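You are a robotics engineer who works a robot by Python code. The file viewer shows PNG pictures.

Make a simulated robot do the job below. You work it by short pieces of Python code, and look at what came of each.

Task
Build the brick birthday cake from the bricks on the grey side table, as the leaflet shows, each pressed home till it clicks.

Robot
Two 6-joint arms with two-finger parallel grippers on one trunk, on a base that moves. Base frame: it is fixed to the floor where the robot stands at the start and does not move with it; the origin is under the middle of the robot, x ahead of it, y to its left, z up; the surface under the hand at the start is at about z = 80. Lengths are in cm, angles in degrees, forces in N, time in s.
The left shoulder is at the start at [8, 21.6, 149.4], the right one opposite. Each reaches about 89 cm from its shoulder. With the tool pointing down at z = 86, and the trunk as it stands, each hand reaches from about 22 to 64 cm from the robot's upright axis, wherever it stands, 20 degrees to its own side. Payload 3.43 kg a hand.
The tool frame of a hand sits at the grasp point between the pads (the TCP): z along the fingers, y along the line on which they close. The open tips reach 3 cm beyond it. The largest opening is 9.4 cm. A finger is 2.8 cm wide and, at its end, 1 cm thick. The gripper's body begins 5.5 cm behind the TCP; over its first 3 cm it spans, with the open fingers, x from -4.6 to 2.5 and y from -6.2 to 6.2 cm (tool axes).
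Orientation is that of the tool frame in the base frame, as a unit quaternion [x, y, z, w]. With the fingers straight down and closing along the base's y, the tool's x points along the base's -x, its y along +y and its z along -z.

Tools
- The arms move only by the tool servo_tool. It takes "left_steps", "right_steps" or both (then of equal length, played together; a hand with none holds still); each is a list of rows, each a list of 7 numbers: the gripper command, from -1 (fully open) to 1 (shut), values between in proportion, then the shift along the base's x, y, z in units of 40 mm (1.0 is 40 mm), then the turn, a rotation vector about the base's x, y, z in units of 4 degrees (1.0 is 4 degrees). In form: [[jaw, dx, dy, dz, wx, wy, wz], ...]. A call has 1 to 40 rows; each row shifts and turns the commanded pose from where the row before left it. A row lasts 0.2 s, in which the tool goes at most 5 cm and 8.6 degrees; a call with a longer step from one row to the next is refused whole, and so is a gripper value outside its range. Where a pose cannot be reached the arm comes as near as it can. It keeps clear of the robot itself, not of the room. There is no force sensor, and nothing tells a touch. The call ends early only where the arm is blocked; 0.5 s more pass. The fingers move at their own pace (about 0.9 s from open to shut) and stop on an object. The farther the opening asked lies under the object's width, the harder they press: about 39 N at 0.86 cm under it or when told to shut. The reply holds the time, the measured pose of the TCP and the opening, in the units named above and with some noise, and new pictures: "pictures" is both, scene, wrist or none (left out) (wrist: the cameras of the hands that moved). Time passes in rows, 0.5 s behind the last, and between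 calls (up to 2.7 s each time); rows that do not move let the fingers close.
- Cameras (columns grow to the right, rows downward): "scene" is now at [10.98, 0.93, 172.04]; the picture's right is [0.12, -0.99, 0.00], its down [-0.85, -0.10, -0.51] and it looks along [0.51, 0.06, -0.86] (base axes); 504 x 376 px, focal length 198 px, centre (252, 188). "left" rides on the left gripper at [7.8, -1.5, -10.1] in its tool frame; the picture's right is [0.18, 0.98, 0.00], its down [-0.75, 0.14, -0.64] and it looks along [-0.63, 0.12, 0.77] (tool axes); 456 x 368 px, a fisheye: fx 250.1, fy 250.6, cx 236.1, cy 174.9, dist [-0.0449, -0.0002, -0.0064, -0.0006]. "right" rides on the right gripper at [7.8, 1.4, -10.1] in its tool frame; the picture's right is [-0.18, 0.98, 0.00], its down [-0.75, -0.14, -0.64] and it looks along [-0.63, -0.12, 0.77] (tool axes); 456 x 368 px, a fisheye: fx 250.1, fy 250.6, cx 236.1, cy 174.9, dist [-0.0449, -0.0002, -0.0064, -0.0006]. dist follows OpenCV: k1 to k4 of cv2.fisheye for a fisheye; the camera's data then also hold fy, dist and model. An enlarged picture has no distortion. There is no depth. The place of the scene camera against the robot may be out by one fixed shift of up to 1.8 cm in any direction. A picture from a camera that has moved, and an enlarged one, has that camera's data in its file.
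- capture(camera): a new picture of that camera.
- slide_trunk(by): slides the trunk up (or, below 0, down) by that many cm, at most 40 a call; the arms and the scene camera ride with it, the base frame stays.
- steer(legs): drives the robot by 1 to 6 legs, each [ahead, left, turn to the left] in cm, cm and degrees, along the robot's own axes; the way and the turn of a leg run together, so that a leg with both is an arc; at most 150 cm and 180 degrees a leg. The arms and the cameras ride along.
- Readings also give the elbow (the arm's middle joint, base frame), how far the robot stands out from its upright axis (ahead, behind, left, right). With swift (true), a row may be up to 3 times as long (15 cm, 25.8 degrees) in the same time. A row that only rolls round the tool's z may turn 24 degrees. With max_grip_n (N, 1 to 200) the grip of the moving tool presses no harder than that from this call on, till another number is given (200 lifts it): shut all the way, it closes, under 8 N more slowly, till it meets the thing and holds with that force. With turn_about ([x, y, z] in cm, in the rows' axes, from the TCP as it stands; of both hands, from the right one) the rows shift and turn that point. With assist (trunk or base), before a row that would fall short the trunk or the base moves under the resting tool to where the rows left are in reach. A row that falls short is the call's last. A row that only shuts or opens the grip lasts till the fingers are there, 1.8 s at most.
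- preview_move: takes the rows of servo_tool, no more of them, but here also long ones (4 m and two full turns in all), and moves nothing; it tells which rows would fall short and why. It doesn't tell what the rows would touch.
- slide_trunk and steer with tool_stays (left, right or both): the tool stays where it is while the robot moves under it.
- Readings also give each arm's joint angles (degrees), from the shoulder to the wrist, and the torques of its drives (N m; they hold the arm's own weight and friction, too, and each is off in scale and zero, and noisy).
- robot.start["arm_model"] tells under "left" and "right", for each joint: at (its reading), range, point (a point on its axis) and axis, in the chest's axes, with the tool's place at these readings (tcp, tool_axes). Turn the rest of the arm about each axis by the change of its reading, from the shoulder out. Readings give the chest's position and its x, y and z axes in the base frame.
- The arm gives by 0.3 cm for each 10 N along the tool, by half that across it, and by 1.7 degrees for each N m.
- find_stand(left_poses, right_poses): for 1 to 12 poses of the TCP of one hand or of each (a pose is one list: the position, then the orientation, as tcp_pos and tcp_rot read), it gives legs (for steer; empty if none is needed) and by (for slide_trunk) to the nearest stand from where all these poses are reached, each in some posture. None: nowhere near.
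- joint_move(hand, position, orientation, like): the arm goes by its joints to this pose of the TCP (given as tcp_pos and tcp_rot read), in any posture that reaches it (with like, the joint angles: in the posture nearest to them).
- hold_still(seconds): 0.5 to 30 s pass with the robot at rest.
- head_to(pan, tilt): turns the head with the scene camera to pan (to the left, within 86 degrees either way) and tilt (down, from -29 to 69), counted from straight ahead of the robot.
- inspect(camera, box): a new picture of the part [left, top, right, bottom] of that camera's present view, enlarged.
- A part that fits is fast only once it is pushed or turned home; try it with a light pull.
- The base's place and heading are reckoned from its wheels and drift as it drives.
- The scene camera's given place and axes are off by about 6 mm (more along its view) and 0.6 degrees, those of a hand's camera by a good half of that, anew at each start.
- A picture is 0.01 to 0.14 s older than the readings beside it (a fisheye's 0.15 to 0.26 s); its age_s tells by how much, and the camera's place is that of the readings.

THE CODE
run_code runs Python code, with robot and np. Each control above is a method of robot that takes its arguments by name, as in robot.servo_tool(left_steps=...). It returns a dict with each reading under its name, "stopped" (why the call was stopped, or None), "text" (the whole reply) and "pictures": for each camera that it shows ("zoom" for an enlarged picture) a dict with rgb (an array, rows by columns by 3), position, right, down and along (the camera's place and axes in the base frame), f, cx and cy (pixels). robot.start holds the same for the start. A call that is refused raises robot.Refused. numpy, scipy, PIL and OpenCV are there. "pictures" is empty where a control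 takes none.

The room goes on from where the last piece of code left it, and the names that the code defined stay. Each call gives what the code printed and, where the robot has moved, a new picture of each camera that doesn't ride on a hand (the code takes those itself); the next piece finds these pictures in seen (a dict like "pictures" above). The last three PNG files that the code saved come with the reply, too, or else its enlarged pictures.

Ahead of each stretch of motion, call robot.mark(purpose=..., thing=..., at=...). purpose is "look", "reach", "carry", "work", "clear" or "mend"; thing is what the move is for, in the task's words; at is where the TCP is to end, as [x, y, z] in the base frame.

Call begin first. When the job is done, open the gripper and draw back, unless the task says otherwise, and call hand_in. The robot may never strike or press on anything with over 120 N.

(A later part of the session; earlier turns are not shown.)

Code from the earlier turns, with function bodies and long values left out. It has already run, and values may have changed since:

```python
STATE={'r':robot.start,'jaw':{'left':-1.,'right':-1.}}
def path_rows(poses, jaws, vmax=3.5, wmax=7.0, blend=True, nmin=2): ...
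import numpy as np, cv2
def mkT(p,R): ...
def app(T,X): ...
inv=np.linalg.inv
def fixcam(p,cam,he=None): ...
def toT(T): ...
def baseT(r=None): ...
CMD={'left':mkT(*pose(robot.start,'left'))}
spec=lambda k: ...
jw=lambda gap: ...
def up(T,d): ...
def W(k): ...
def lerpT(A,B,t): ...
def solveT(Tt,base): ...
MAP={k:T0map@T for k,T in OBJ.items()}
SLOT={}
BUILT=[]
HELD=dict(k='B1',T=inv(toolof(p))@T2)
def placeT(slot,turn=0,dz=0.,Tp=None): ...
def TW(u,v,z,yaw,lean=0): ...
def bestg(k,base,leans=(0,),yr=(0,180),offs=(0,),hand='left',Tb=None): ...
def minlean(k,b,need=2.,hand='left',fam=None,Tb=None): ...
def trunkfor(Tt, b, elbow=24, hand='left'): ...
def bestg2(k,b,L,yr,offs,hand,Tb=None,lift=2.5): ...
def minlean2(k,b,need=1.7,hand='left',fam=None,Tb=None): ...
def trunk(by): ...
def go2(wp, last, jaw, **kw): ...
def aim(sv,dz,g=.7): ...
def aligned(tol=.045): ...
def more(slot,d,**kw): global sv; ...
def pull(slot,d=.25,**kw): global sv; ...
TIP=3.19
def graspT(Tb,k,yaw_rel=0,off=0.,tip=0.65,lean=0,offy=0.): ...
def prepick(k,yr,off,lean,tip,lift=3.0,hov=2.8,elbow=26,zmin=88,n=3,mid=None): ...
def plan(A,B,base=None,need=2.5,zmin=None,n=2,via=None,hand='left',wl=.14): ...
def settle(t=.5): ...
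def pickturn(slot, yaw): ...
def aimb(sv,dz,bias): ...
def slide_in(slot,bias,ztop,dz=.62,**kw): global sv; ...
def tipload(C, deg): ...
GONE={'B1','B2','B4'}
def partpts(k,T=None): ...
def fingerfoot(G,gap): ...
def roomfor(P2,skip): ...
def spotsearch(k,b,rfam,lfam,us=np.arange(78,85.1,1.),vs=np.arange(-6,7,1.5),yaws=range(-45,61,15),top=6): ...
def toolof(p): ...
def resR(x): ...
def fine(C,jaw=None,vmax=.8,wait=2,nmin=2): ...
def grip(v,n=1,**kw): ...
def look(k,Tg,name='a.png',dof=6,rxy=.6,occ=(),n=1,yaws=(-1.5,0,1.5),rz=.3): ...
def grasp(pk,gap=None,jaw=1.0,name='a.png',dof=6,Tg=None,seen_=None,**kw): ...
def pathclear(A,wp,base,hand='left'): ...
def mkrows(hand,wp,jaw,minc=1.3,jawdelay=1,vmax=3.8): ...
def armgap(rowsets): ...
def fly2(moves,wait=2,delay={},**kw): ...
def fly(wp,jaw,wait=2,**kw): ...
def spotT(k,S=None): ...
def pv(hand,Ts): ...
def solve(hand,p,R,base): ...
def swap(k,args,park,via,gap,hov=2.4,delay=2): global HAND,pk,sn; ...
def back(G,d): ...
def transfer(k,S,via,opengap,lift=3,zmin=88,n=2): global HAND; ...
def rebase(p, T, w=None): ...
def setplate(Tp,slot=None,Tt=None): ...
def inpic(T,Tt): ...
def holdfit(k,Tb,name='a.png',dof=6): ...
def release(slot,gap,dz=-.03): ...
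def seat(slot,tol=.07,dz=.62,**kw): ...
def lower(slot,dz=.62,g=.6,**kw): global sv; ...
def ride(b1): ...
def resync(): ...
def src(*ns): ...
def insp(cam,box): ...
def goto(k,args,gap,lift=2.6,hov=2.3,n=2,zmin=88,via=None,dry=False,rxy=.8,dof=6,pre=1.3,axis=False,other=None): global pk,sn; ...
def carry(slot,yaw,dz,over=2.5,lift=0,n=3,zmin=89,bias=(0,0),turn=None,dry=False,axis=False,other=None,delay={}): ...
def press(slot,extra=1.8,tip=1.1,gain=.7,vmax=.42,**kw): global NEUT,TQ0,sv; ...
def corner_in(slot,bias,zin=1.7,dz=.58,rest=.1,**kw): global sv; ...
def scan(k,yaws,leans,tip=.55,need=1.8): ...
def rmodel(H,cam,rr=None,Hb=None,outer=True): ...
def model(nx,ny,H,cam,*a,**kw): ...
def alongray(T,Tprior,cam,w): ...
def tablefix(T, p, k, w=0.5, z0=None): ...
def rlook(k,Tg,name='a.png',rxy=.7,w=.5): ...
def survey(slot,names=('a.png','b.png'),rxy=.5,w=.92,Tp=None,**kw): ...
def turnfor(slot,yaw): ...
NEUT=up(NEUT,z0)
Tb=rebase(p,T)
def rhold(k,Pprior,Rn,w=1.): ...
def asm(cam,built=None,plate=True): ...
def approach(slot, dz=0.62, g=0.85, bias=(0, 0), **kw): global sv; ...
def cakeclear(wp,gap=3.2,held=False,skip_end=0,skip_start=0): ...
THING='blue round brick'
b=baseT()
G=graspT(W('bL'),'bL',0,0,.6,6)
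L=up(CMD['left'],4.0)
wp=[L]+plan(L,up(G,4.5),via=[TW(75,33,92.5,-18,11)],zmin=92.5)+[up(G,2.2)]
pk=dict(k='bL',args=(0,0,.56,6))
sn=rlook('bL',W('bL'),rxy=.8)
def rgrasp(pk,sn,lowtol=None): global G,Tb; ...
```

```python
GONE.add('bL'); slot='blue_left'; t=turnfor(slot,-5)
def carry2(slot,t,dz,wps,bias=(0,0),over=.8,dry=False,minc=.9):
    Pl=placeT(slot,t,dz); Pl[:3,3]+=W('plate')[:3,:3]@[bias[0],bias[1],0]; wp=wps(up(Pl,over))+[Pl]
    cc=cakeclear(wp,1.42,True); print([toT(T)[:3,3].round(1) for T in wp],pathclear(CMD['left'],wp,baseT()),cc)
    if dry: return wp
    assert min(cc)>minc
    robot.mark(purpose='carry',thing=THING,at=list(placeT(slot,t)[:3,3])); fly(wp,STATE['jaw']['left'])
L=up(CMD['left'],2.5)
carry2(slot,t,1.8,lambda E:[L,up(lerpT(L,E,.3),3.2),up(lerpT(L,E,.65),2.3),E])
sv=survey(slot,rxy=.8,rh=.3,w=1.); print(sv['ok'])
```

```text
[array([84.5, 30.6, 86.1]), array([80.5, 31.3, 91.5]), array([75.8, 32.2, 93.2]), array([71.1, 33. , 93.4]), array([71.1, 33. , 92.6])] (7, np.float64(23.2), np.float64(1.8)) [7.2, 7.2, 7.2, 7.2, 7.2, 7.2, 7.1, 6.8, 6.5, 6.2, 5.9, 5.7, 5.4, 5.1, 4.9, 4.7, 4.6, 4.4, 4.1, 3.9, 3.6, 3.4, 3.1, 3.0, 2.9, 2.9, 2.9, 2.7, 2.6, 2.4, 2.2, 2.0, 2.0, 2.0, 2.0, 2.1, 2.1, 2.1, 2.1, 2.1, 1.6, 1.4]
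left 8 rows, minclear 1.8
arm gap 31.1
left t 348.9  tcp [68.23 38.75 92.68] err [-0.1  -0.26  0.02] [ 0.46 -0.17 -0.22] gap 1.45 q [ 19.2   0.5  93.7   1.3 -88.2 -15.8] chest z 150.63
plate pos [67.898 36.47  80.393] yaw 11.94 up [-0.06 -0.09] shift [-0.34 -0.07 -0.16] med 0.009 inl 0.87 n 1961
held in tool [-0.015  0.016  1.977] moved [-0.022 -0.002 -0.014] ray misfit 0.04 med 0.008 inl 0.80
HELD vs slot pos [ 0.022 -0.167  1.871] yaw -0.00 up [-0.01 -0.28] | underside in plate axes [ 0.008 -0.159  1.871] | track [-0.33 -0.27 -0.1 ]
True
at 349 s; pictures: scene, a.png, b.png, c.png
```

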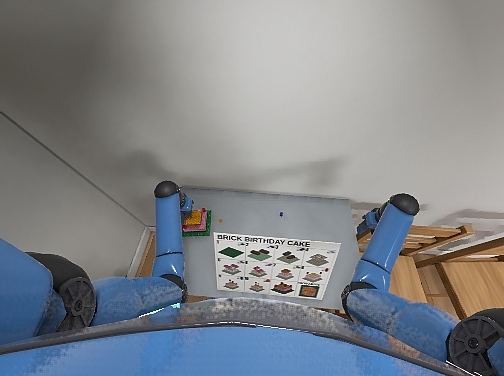

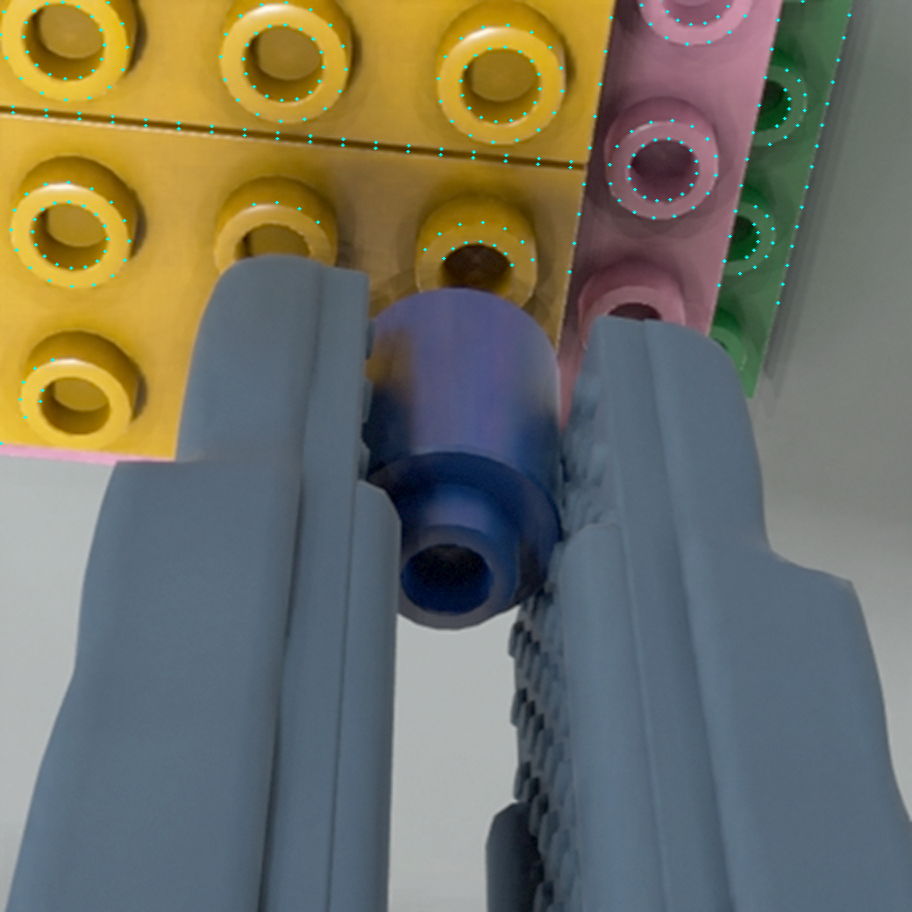

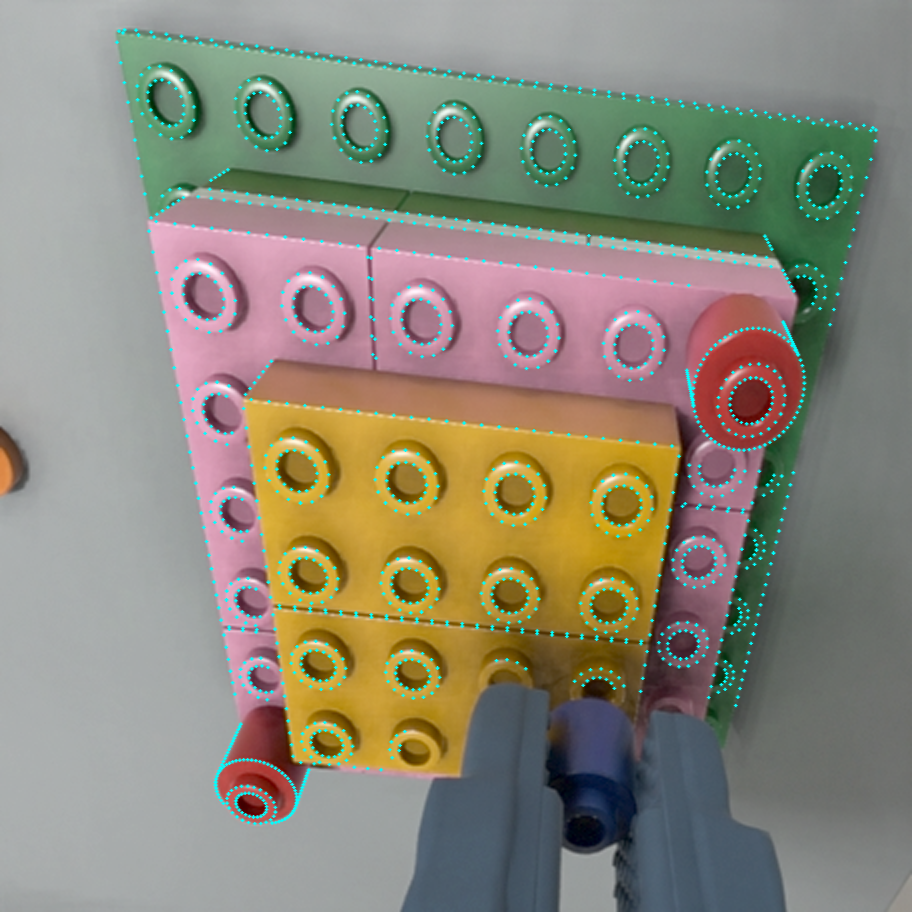

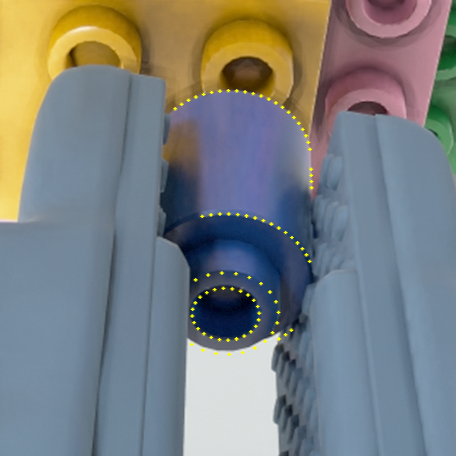

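```python
setplate(sv['Tp'],slot); approach(slot,dz=.62,g=.7,w=1.)
if aligned(.065): press(slot,extra=.9,gain=0.3,tip=0,vmax=.35,w=1.,rh=.25)
```

```text
fine t 350.6  tcp [68.03 38.85 91.32] err [-0.27 -0.28 -0.09] [ 0.01  0.03 -0.25] gap 1.45 q [ 19.8   0.7  91.1   1.8 -86.  -16.5] chest z 150.63
plate pos [67.968 36.466 80.461] yaw 11.98 up [-0.04 -0.18] shift [-0.25 -0.26 -0.04] med 0.008 inl 0.88 n 1851
held in tool [-0.015  0.019  1.976] moved [-0.     0.003 -0.001] ray misfit 0.05 med 0.009 inl 0.80
HELD vs slot pos [-0.046  0.063  0.639] yaw -0.00 up [-0.02  0.24] | underside in plate axes [-0.041  0.059  0.639] | track [-0.33 -0.17 -0.01]
stud errors [0.072 0.072]
at 351 s; pictures: scene, a.png, c.png
```

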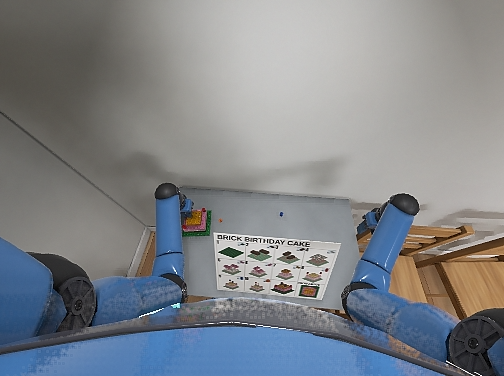

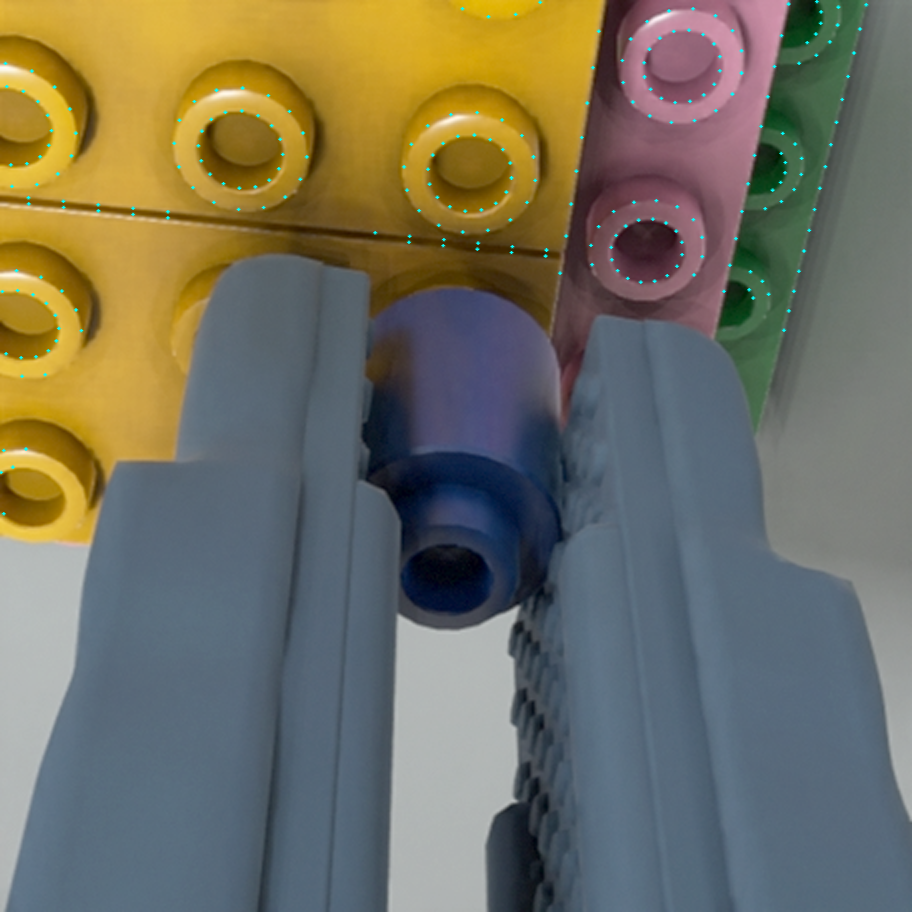

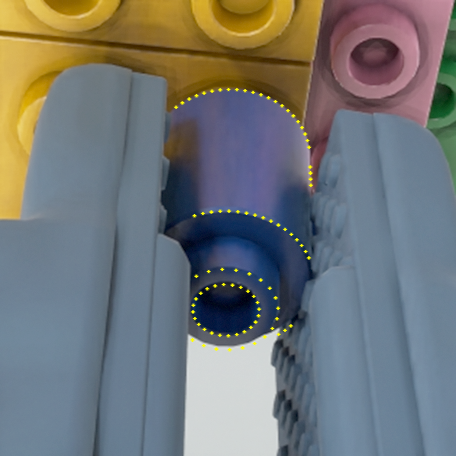

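```python
press(slot,extra=.9,gain=0.25,tip=0,vmax=.35,w=1.,rh=.25)
```

```text
fine t 352.0  tcp [68.07 38.99 91.24] err [-0.27 -0.13  1.37] [ 0.17 -0.76 -0.25] gap 1.45 q [ 20.    1.   90.    1.9 -84.7 -16.6] chest z 150.58
force [  3.8  -0.7 -27.5]
plate pos [68.023 36.46  80.393] yaw 11.90 up [-0.13 -0.12] shift [-0.27 -0.15 -0.09] med 0.009 inl 0.87 n 1823
held in tool [-0.017  0.018  1.975] moved [-0.002 -0.001 -0.001] ray misfit 0.04 med 0.008 inl 0.84
HELD vs slot pos [-0.04   0.065  0.428] yaw 0.00 up [-0.6  0.1] | underside in plate axes [-0.014  0.063  0.428] | track [-0.34 -0.15  1.24]
at 352 s; pictures: scene, a.png, c.png
```

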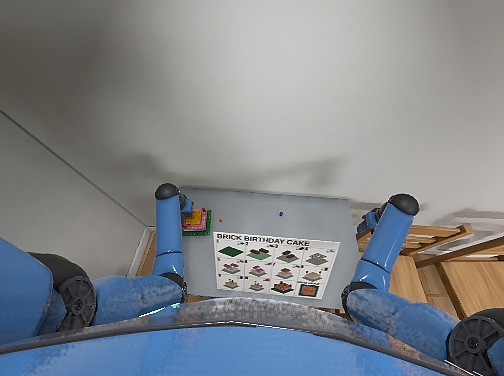

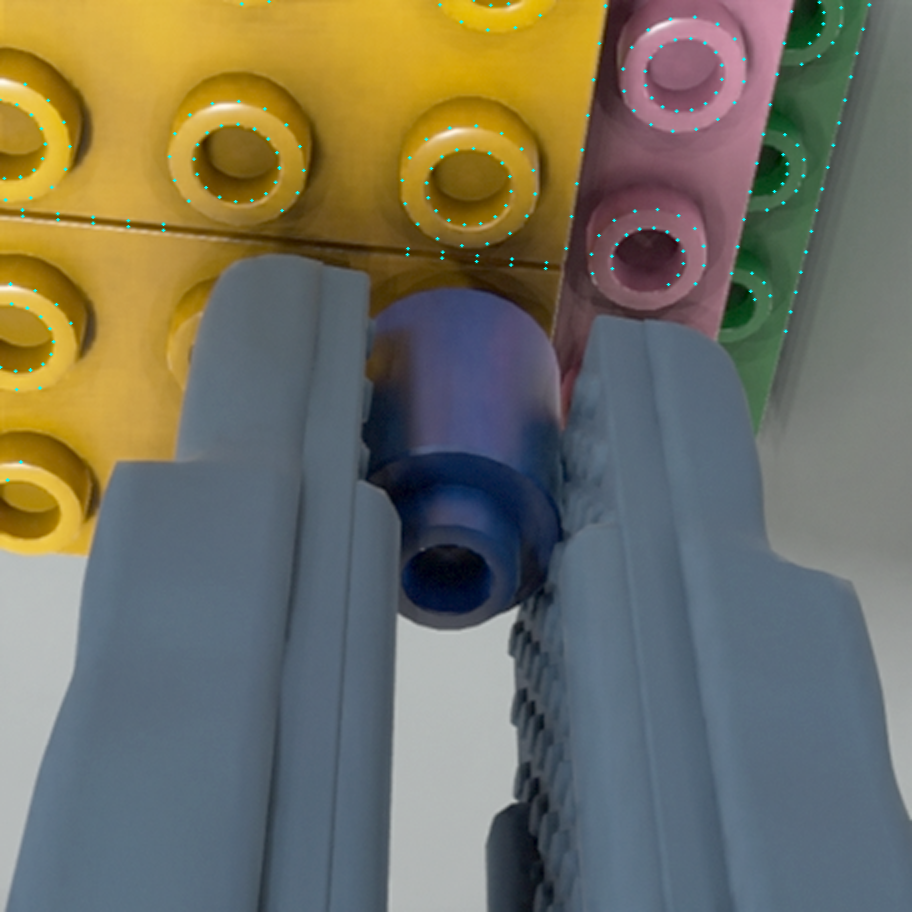

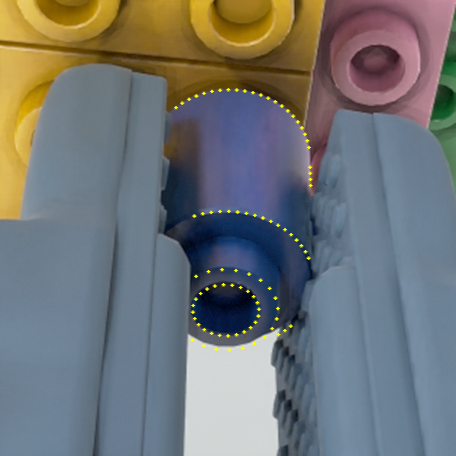

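```python
def unjam(slot,shift,dz=.52,**kw):
    global sv
    robot.mark(purpose='mend',thing=THING,at=list(NEUT[:3,3]))
    C=up(NEUT,dz); C2=C.copy(); C2[:3,3]+=sv['Tp'][:3,:3]@[shift[0],shift[1],0]
    fine([C,C2],vmax=.9); sv=survey(slot,names=('a.png',),rxy=.35,**kw); setplate(sv['Tp'],slot)
unjam(slot,(0.0,-.04),dz=.55,w=1.); aligned(.045)
```

```text
fine t 353.2  tcp [68.08 39.   91.34] err [-0.24 -0.08  0.02] [ 0.13 -0.07 -0.25] gap 1.45 q [ 19.9   0.8  90.9   1.8 -85.8 -16.5] chest z 150.58
plate pos [68.066 36.491 80.443] yaw 12.00 up [-0.07 -0.11] shift [-0.22 -0.11 -0.04] med 0.008 inl 0.87 n 1845
held in tool [-0.017  0.015  1.976] moved [ 0.    -0.003  0.   ] ray misfit 0.05 med 0.010 inl 0.85
HELD vs slot pos [0.019 0.073 0.511] yaw 0.00 up [-0.01  0.24] | underside in plate axes [0.026 0.063 0.511] | track [-0.19 -0.06 -0.07]
stud errors [0.068 0.068]
at 353 s; pictures: scene, a.png, c.png
```

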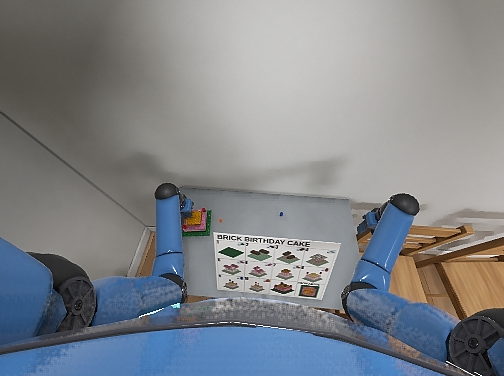

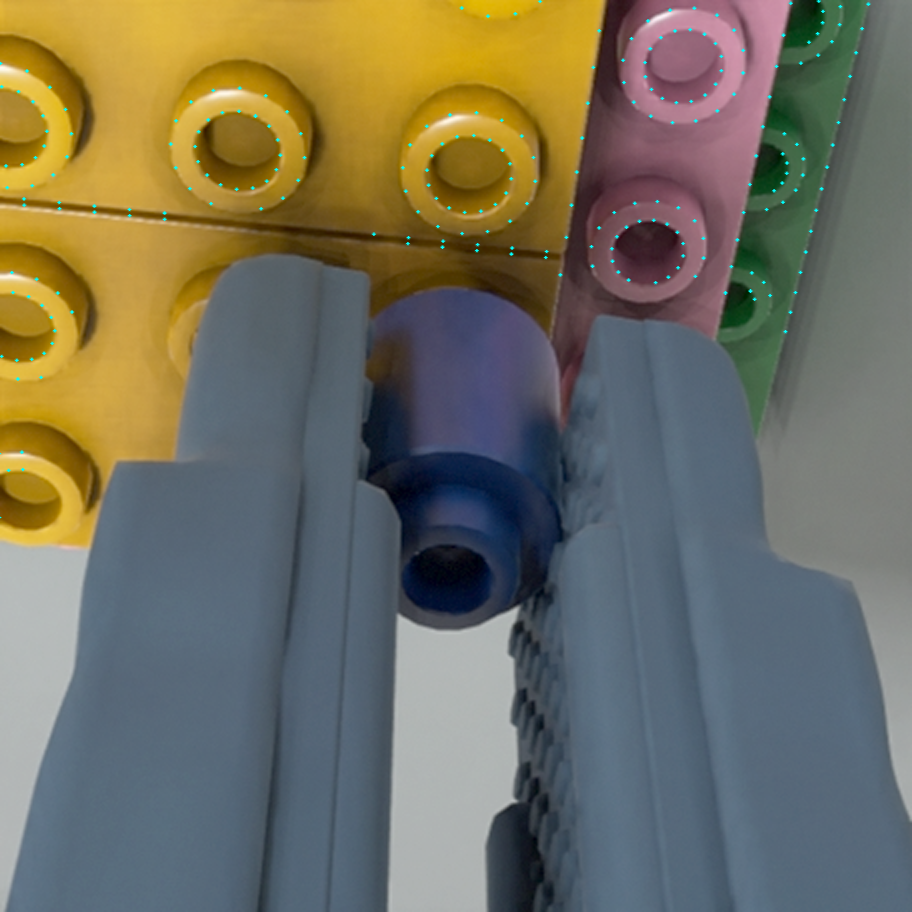

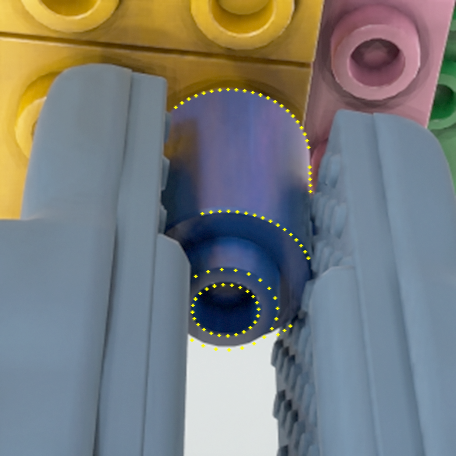

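```python
def nudge(slot,d,**kw):
    global sv
    C=CMD['left'].copy(); C[:3,3]+=sv['Tp'][:3,:3]@d; fine(C,nmin=2); sv=survey(slot,names=('a.png',),rxy=.35,**kw); setplate(sv['Tp'],slot)
nudge(slot,[-.01,-.035,.02],w=1.); aligned(.045)
```

```text
fine t 354.0  tcp [68.16 38.89 91.31] err [-0.16 -0.15 -0.03] [ 0.13 -0.07 -0.25] gap 1.45 q [ 19.7   0.8  91.    1.8 -86.  -16.3] chest z 150.59
plate pos [68.023 36.472 80.421] yaw 11.96 up [-0.03 -0.12] shift [-0.23 -0.06 -0.1 ] med 0.009 inl 0.87 n 1864
held in tool [-0.017  0.016  1.975] moved [-0.     0.001 -0.   ] ray misfit 0.05 med 0.009 inl 0.87
HELD vs slot pos [-0.003 -0.035  0.61 ] yaw -0.00 up [-0.03  0.22] | underside in plate axes [-0.006 -0.042  0.61 ] | track [-0.24 -0.15 -0.02]
stud errors [0.042 0.042]
at 354 s; pictures: scene, a.png, c.png
```

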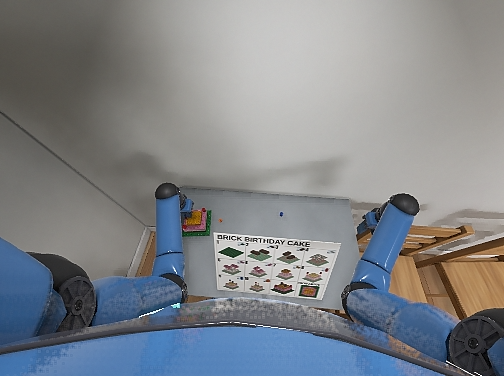

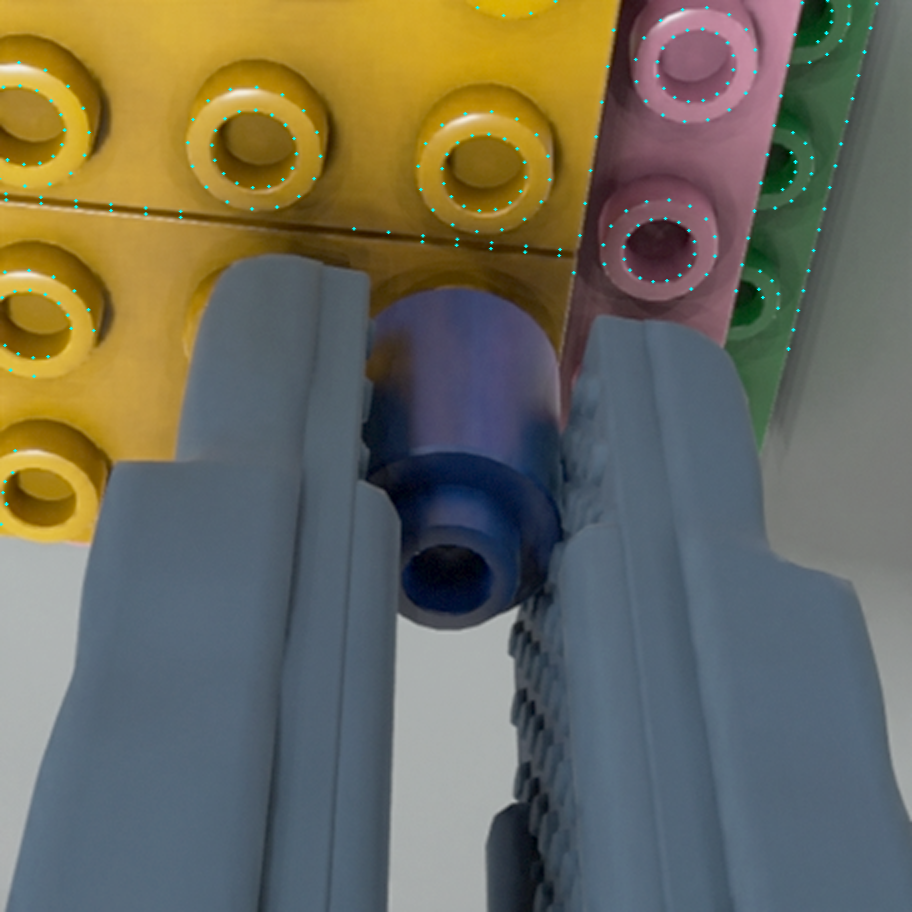

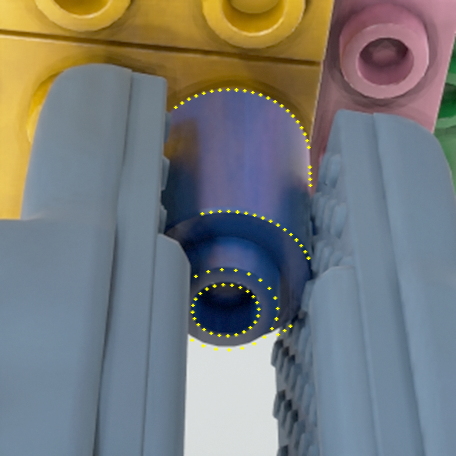

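```python
press(slot,extra=.8,gain=0.2,tip=0,vmax=.35,w=1.,rh=.25)
```

```text
fine t 355.5  tcp [68.15 39.   90.75] err [-0.2  -0.06  0.82] [-0.09 -0.2  -0.26] gap 1.45 q [ 19.8   1.1  89.3   1.8 -84.6 -16.4] chest z 150.58
force [ -2.2  -1.3 -12.2]
plate pos [68.049 36.376 80.367] yaw 11.99 up [0.03 0.03] shift [-0.21 -0.23 -0.08] med 0.009 inl 0.86 n 1764
held in tool [-0.019  0.018  1.974] moved [-0.002  0.002 -0.001] ray misfit 0.02 med 0.008 inl 0.82
HELD vs slot pos [0.039 0.014 0.015] yaw 0.00 up [-0.19  0.15] | underside in plate axes [0.046 0.005 0.015] | track [-0.2  -0.18  0.73]
at 356 s; pictures: scene, a.png, c.png
```

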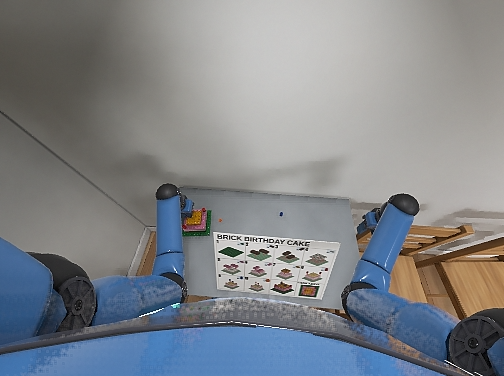

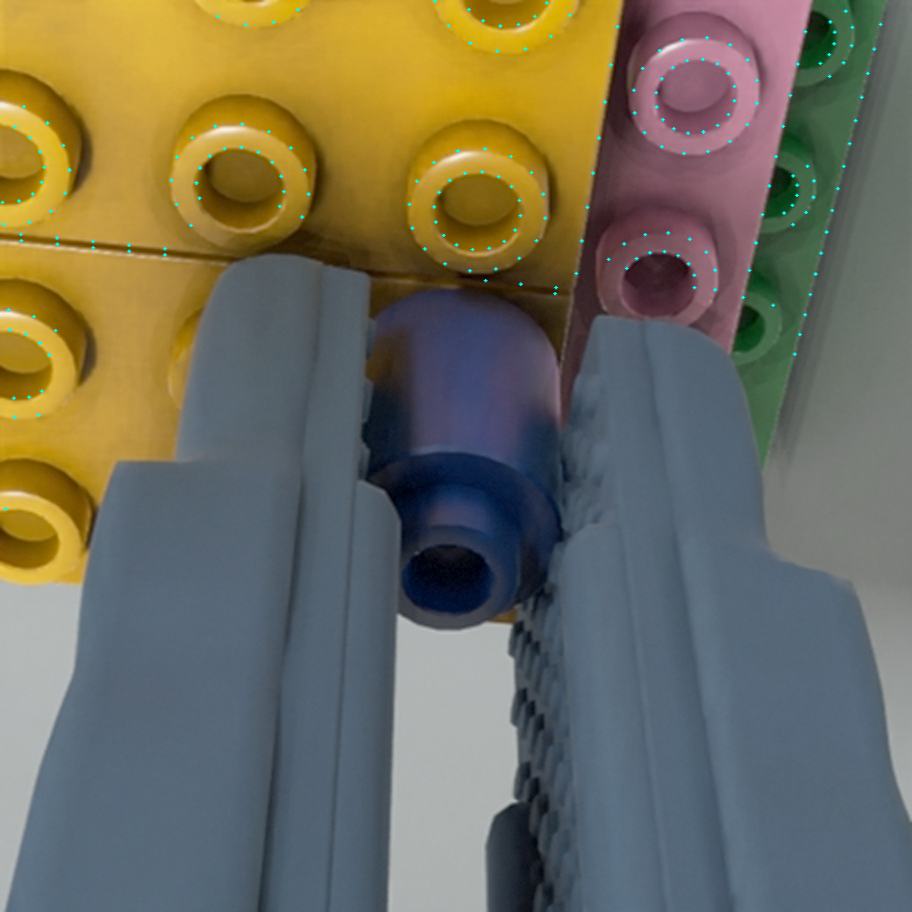

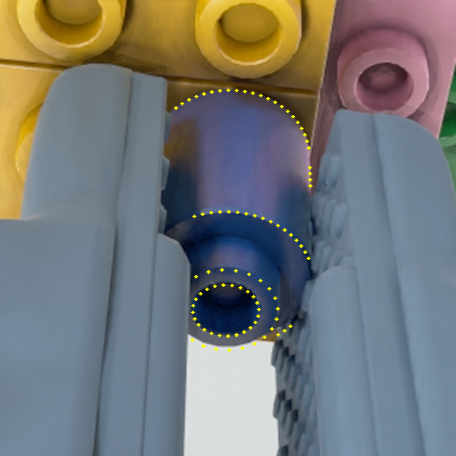

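```python
more(slot,.45,w=1.)
```

```text
fine t 356.4  tcp [68.15 38.99 90.73] err [-0.2  -0.07  1.25] [ 0.27 -0.52 -0.24] gap 1.45 q [ 19.7   1.2  89.1   1.8 -84.2 -16.4] chest z 150.8
force [  1.8  -1.  -25.3]
plate pos [68.089 36.409 80.48 ] yaw 11.98 up [-0.11  0.06] shift [-0.16 -0.2   0.04] med 0.009 inl 0.87 n 1748
held in tool [-0.02   0.02   1.973] moved [-0.001  0.002 -0.001] ray misfit 0.05 med 0.011 inl 0.86
HELD vs slot pos [0.036 0.008 0.006] yaw 0.00 up [-0.43 -0.05] | underside in plate axes [0.051 0.005 0.007] | track [-0.19 -0.16  1.29]
at 356 s; pictures: scene, a.png, c.png
```

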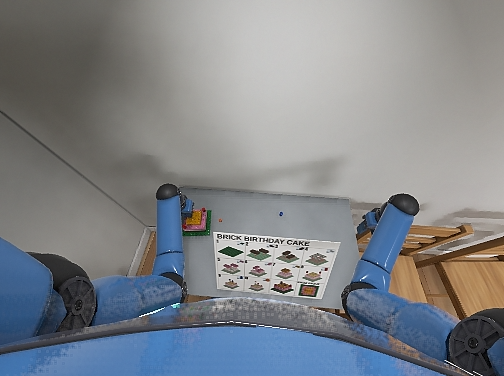

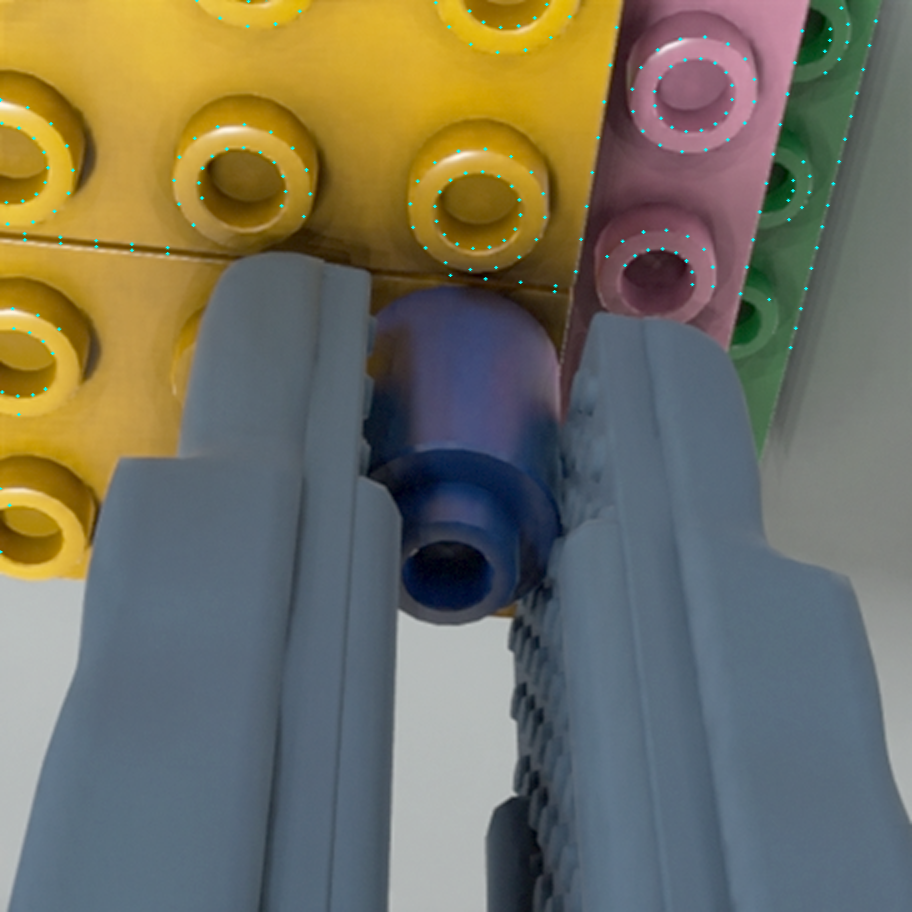

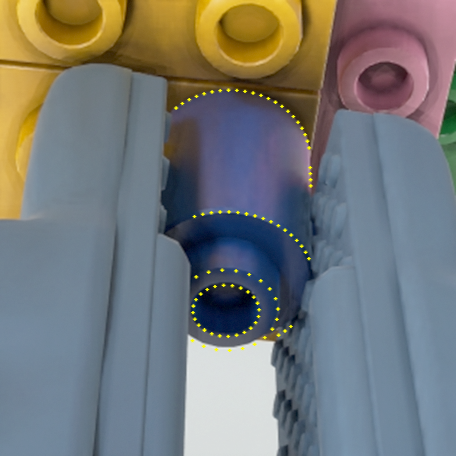

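```python
z0=sv['rel'][2,3]; pull(slot,d=.27,w=1.)
assert abs(sv['rel'][2,3]-z0)<.06
release(slot,3.0,dz=-.1)
b=baseT()
for y,L_ in((-30,11),(-35,11.3),(-40,11.5),(-45,11.7)):
    G=graspT(MAP['bH'],'bH',y,0,.56,L_); print(y,L_,solveT(G,b),solveT(up(G,2.2),b)[1:],solveT(back(G,2.2),b)[1:])
```

```text
fine t 357.5  tcp [67.98 38.96 90.98] err [-0.34 -0.09 -0.02] [ 0.02 -0.2  -0.25] gap 1.45 q [ 19.8   0.7  90.5   1.8 -85.4 -16.4] chest z 150.68
force [-2.2 -0.5  4. ]
plate pos [67.819 36.495 80.687] yaw 12.32 up [ 0.16 -1.31] shift [-0.43 -0.11  0.24] med 0.009 inl 0.87 n 1804
held in tool [-0.02   0.019  1.973] moved [ 0.    -0.001  0.   ] ray misfit 0.06 med 0.011 inl 0.86
HELD vs slot pos [0.044 0.054 0.035] yaw 0.00 up [-0.13  1.47] | underside in plate axes [0.049 0.    0.036] | track [-0.4  -0.22  0.06]
release t 358.6  tcp [68.11 38.99 90.75] err [-0.21 -0.06  0.12] [ 0.02 -0.08 -0.25] gap 3.04 q [ 19.8   0.8  89.7   1.8 -84.8 -16.4] chest z 150.56
plate pos [67.96  36.428 80.357] yaw 12.27 up [-0.01 -0.05] shift [-0.29 -0.18 -0.09] med 0.011 inl 0.78 n 1623
-30 11 (array([-34.996,  35.066,  24.533,  -1.606, -48.693,   7.329]), np.float64(6.532830540758411), np.float64(3.0187155897894)) (np.float64(21.394702878016467), np.float64(2.3634786369629834)) (np.float64(23.36195859391836), np.float64(1.9379453876266277))
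-35 11.3 (array([-34.541,  34.301,  25.968,  -0.229, -48.986,   1.063]), np.float64(7.96752800354966), np.float64(2.857061291611017)) (np.float64(22.0911240018798), np.float64(2.279037885487667)) (np.float64(24.067089488067182), np.float64(1.8703089133452346))
-40 11.5 (array([-34.063,  33.984,  26.546,   1.211, -49.088,  -5.25 ]), np.float64(8.546296223810728), np.float64(2.8505332190747508)) (np.float64(22.38978865327922), np.float64(2.2632117893092154)) (np.float64(24.367771263502398), np.float64(1.8664268950271117))
-45 11.7 (array([-33.57 ,  33.886,  26.706,   2.693, -49.114, -11.599]), np.float64(8.705825219478669), np.float64(2.9204782908177513)) (np.float64(22.475727981052074), np.float64(2.2897834406389226)) (np.float64(24.45016211987145), np.float64(1.8900076657741955))
at 359 s; pictures: scene, c.png, a.png
```

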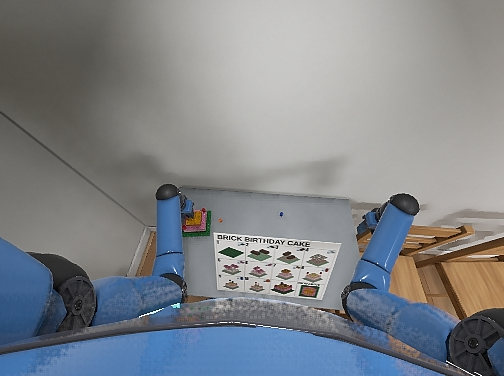

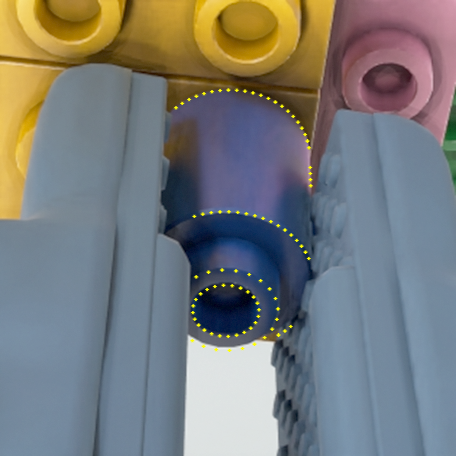

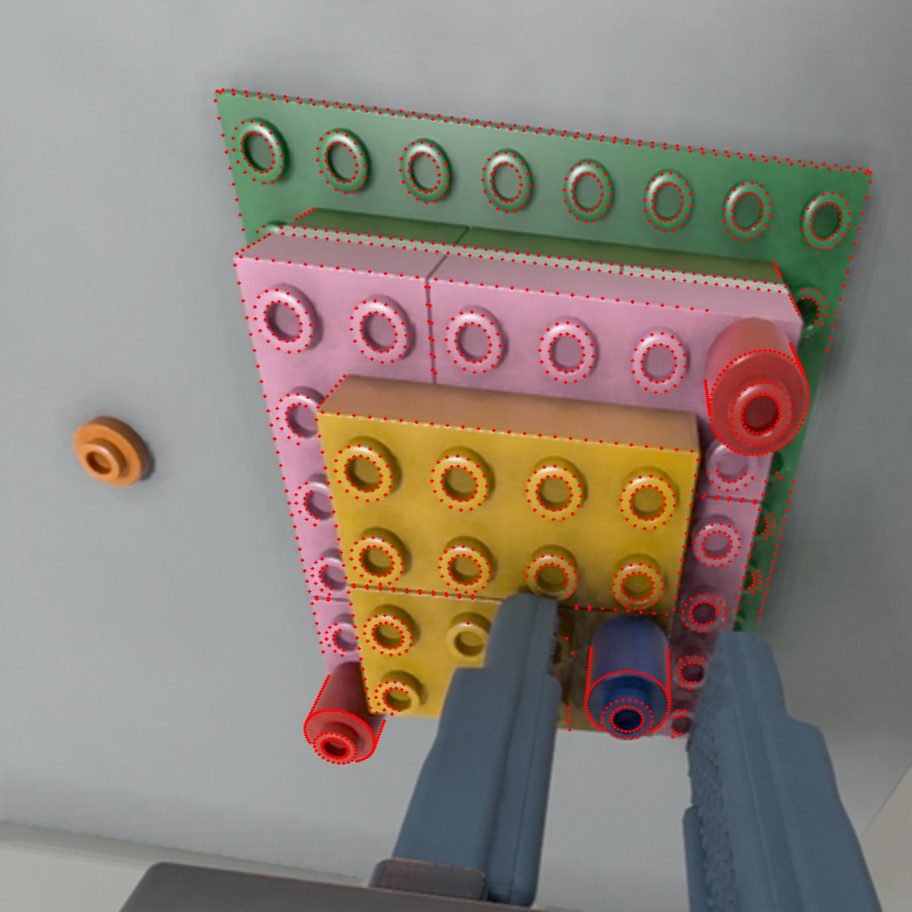

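```python
args=(-30,0,.54,11.2)
wp=goto('bH',args,3.0,lift=3.0,hov=2.2,n=3,zmin=91,dry=True,pre=1.2); print(cakeclear(wp,3.0))
G=graspT(W('bH'),'bH',*args); robot.mark(purpose='reach',thing=THING,at=list(G[:3,3])); fly(wp,jw(3.0))
sn=rlook('bH',W('bH'),rxy=.8)
```

```text
[array([71.1, 33.1, 93.6]), array([74.6, 21.3, 94.1]), array([78.1,  9.6, 94.7]), array([80.8, -1.5, 92.7]), array([77.7, -9.5, 87. ]), array([77.7, -9.5, 85.8])] (16, np.float64(21.7), np.float64(2.3)) every row is in reach
at grasp (array([-35.006,  34.73 ,  25.113,  -1.637, -48.738,   7.354]), np.float64(7.1125298937617885), np.float64(2.8882998730937874))
[0.1, 0.7, 1.2, 1.3, 1.8, 3.4, 3.5, 3.8, 4.6, 5.9, 7.5, 9.3, 11.1, 13.0, 14.9, 16.6, 18.4, 20.1, 22.0, 23.8, 25.6, 26.8, 28.2, 29.6, 31.1, 32.6]
left 16 rows, minclear 2.3
arm gap 23.1
left t 362.3  tcp [78.25 -3.05 85.85] err [-0.2  -0.23 -0.01] [0.14 0.   0.2 ] gap 3.04 q [-35.3  28.9  40.3  -1.7 -58.1   7.6] chest z 150.57
bH pos [79.001 -3.304 81.699] yaw 4.76 up [0. 0.] | shift [-0.01 -0.22  0.05] med 0.009 inl 0.78 n 158
   on table [79.01 -3.31 81.69] in tool [-0.16  0.15  4.28]
at 362 s; pictures: scene, a.png
```

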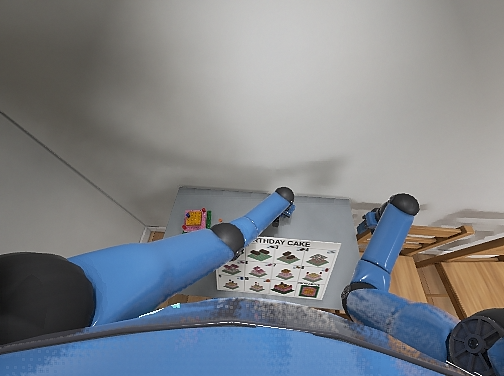

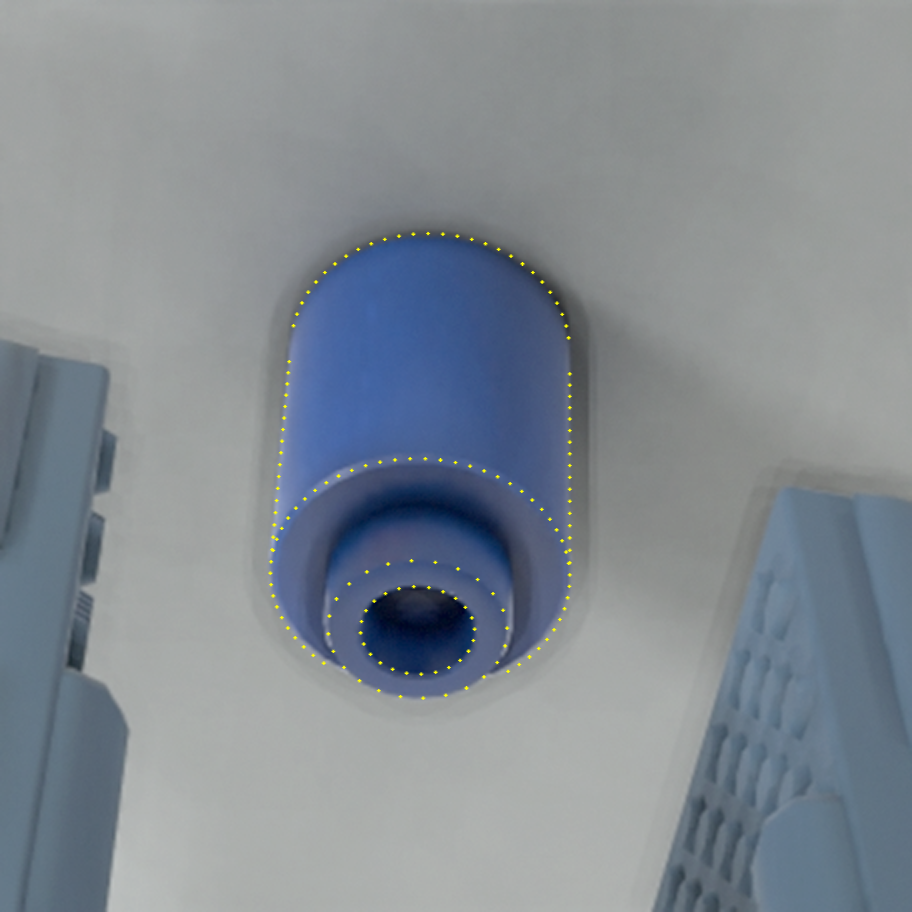

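```python
pk=dict(k='bH',args=(-30,0,.54,11.6))
rgrasp(pk,sn);
```

```text
to go [ 0.38  0.   -2.14]
fine t 363.4  tcp [78.7  -2.99 83.68] err [-0.13 -0.17 -0.04] [ 0.32 -0.11  0.19] gap 3.04 q [-35.   35.4  23.6  -2.3 -47.6   7.9] chest z 150.57
bH pos [79.037 -3.183 81.833] yaw 4.97 up [-0.16 -0.37] | shift [-0.17 -0.02  0.09] med 0.009 inl 0.86 n 155
want [-0.22 -0.    2.11] free [-0.09 -0.09  1.99] mix [-0.14 -0.08  2.06]
grip t 364.2  tcp [78.7  -2.99 83.65] err [-0.13 -0.17 -0.07] [ 0.34 -0.    0.19] gap 1.44 q [-35.   35.6  23.3  -2.3 -47.5   7.9] chest z 150.57
free [-0.115  0.019  2.012] by y=0 [-0.054  0.007  1.916] by prior [-0.146  0.025  2.059] med 0.009 inl 0.89 n 83 gap 1.44
tips above underside 0.74
at 365 s; pictures: scene, b.png, a.png
```

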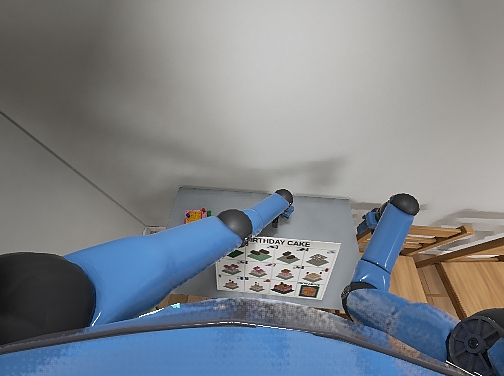

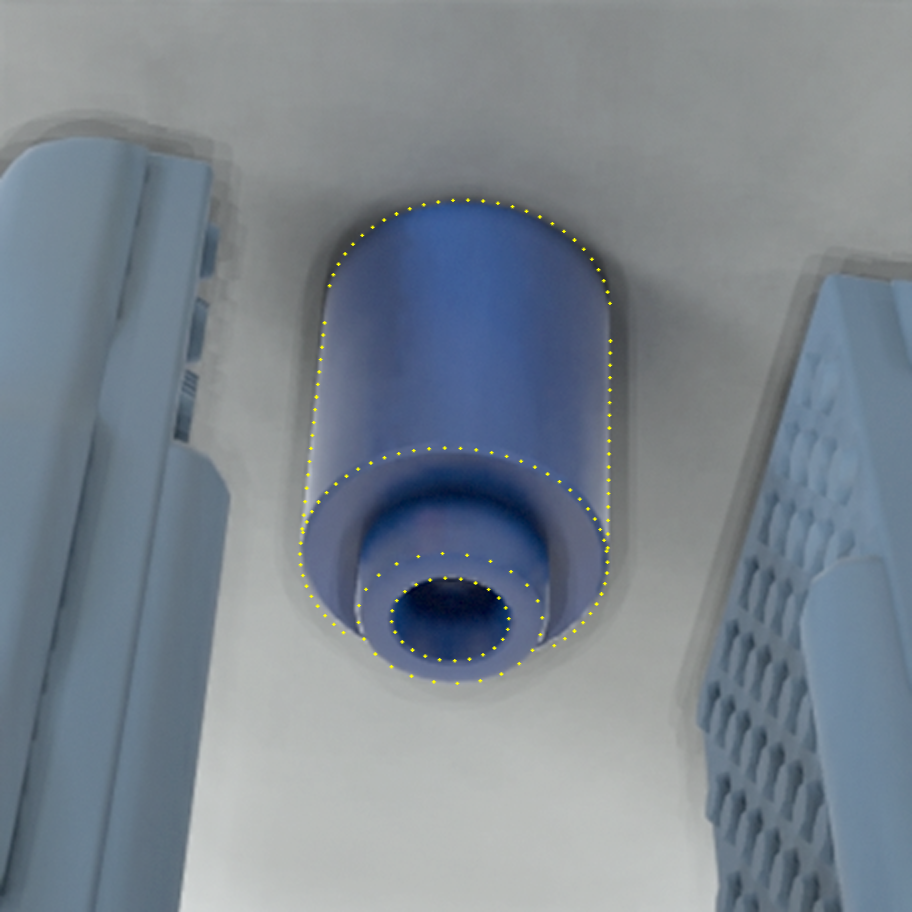

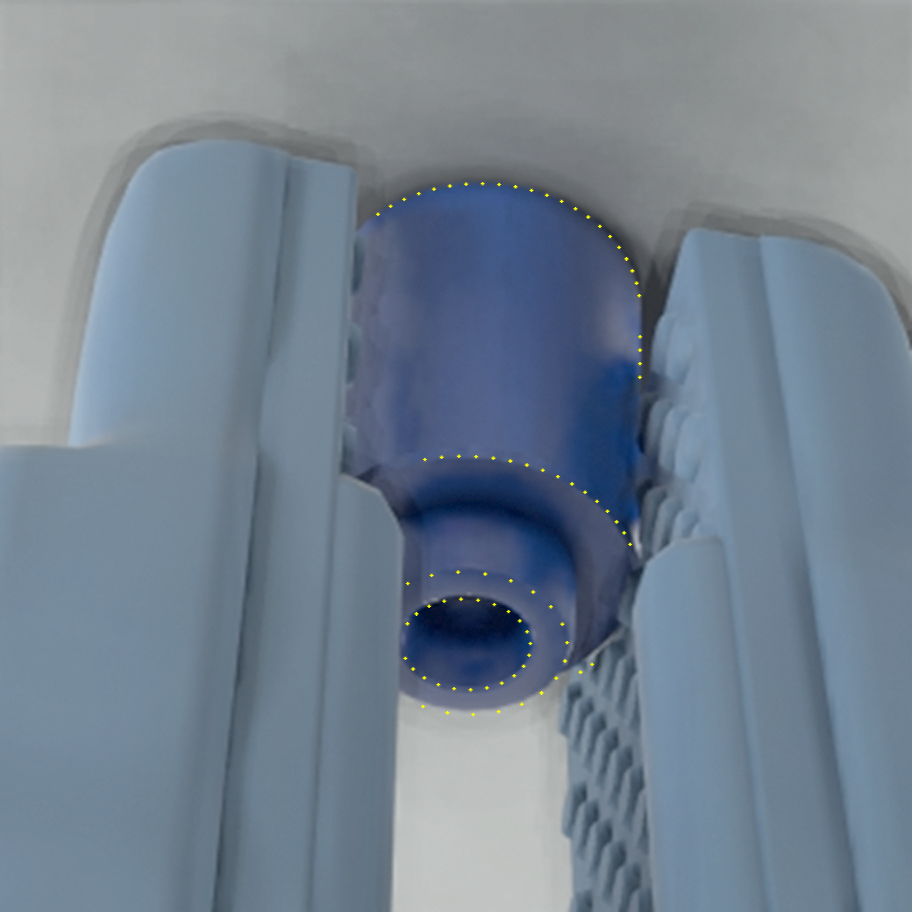

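```python
GONE.add('bH'); slot='blue_right'; t=turnfor(slot,85); b=baseT()
Pl=placeT(slot,t,0); print(solveT(toT(Pl),b),solveT(toT(up(Pl,2.6)),b)); print(app(inv(W('plate'))@Pl,np.array([[x,y,3.19] for x in(-1.4,1.4) for y in(-.71,.71,-1.75,1.75)])).round(2))
L=up(CMD['left'],2.2)
wf=lambda E:[L]+plan(L,E,n=4,zmin=91)
wp=carry2(slot,t,1.8,wf,over=1.0,dry=True)
```

```text
(array([  4.214,   0.852,  89.193, -11.597, -90.002,  89.68 ]), np.float64(24.99769645399938), np.float64(3.8304550474638885)) (array([  4.214,   0.546,  94.214, -11.635, -94.62 ,  88.73 ]), np.float64(20.379813068601422), np.float64(4.703016773212149))
[[ 0.06 -0.97  7.42]
 [-1.36 -0.85  7.42]
 [ 1.09 -1.06  7.42]
 [-2.39 -0.76  7.42]
 [-0.18 -3.7   6.86]
 [-1.6  -3.58  6.86]
 [ 0.85 -3.79  6.86]
 [-2.63 -3.49  6.86]]
[array([78.1, -9.5, 85.9]), array([80.2, -4.5, 91. ]), array([77.8,  3.1, 93.8]), array([75.2, 11.1, 95. ]), array([72.7, 19.3, 94.7]), array([70.4, 27.6, 93.4]), array([70.4, 27.6, 92.4])] (20, np.float64(18.1), np.float64(2.5)) [33.3, 33.3, 32.3, 31.0, 29.8, 28.7, 27.0, 25.3, 23.6, 21.9, 20.0, 18.0, 16.1, 14.3, 12.5, 10.8, 9.2, 7.8, 6.6, 5.1, 3.9, 2.8, 2.4]
at 365 s; pictures: none, as the robot has not moved
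```

```python
carry2(slot,t,1.8,wf,over=1.0)
sv=survey(slot,rxy=.8,rh=.3,w=1.); print(sv['ok'])
```

```text
[array([78.1, -9.5, 85.9]), array([80.2, -4.5, 91. ]), array([77.8,  3.1, 93.8]), array([75.2, 11.1, 95. ]), array([72.7, 19.3, 94.7]), array([70.4, 27.6, 93.4]), array([70.4, 27.6, 92.4])] (20, np.float64(18.1), np.float64(2.5)) [33.3, 33.3, 32.3, 31.0, 29.8, 28.7, 27.0, 25.3, 23.6, 21.9, 20.0, 18.0, 16.1, 14.3, 12.5, 10.8, 9.2, 7.8, 6.6, 5.1, 3.9, 2.8, 2.4]
left 20 rows, minclear 2.5
arm gap 23.3
left t 369.2  tcp [67.88 33.42 92.3 ] err [-0.14 -0.12 -0.17] [ 0.11  0.09 -0.09] gap 1.44 q [  4.2   0.4  92.6 -11.7 -92.9  89. ] chest z 150.57
plate pos [67.753 36.651 80.486] yaw 12.24 up [0.15 0.11] shift [-0.46  0.08  0.09] med 0.009 inl 0.87 n 1365
held in tool [-0.117  0.019  2.007] moved [-0.003  0.    -0.002] ray misfit 0.07 med 0.005 inl 0.91
HELD vs slot pos [-0.288 -0.116  1.59 ] yaw 0.00 up [-0.13  0.13] | underside in plate axes [ 0.228 -0.206  1.59 ] | track [-0.16 -0.06 -0.12]
True
at 369 s; pictures: scene, a.png, b.png, c.png
```

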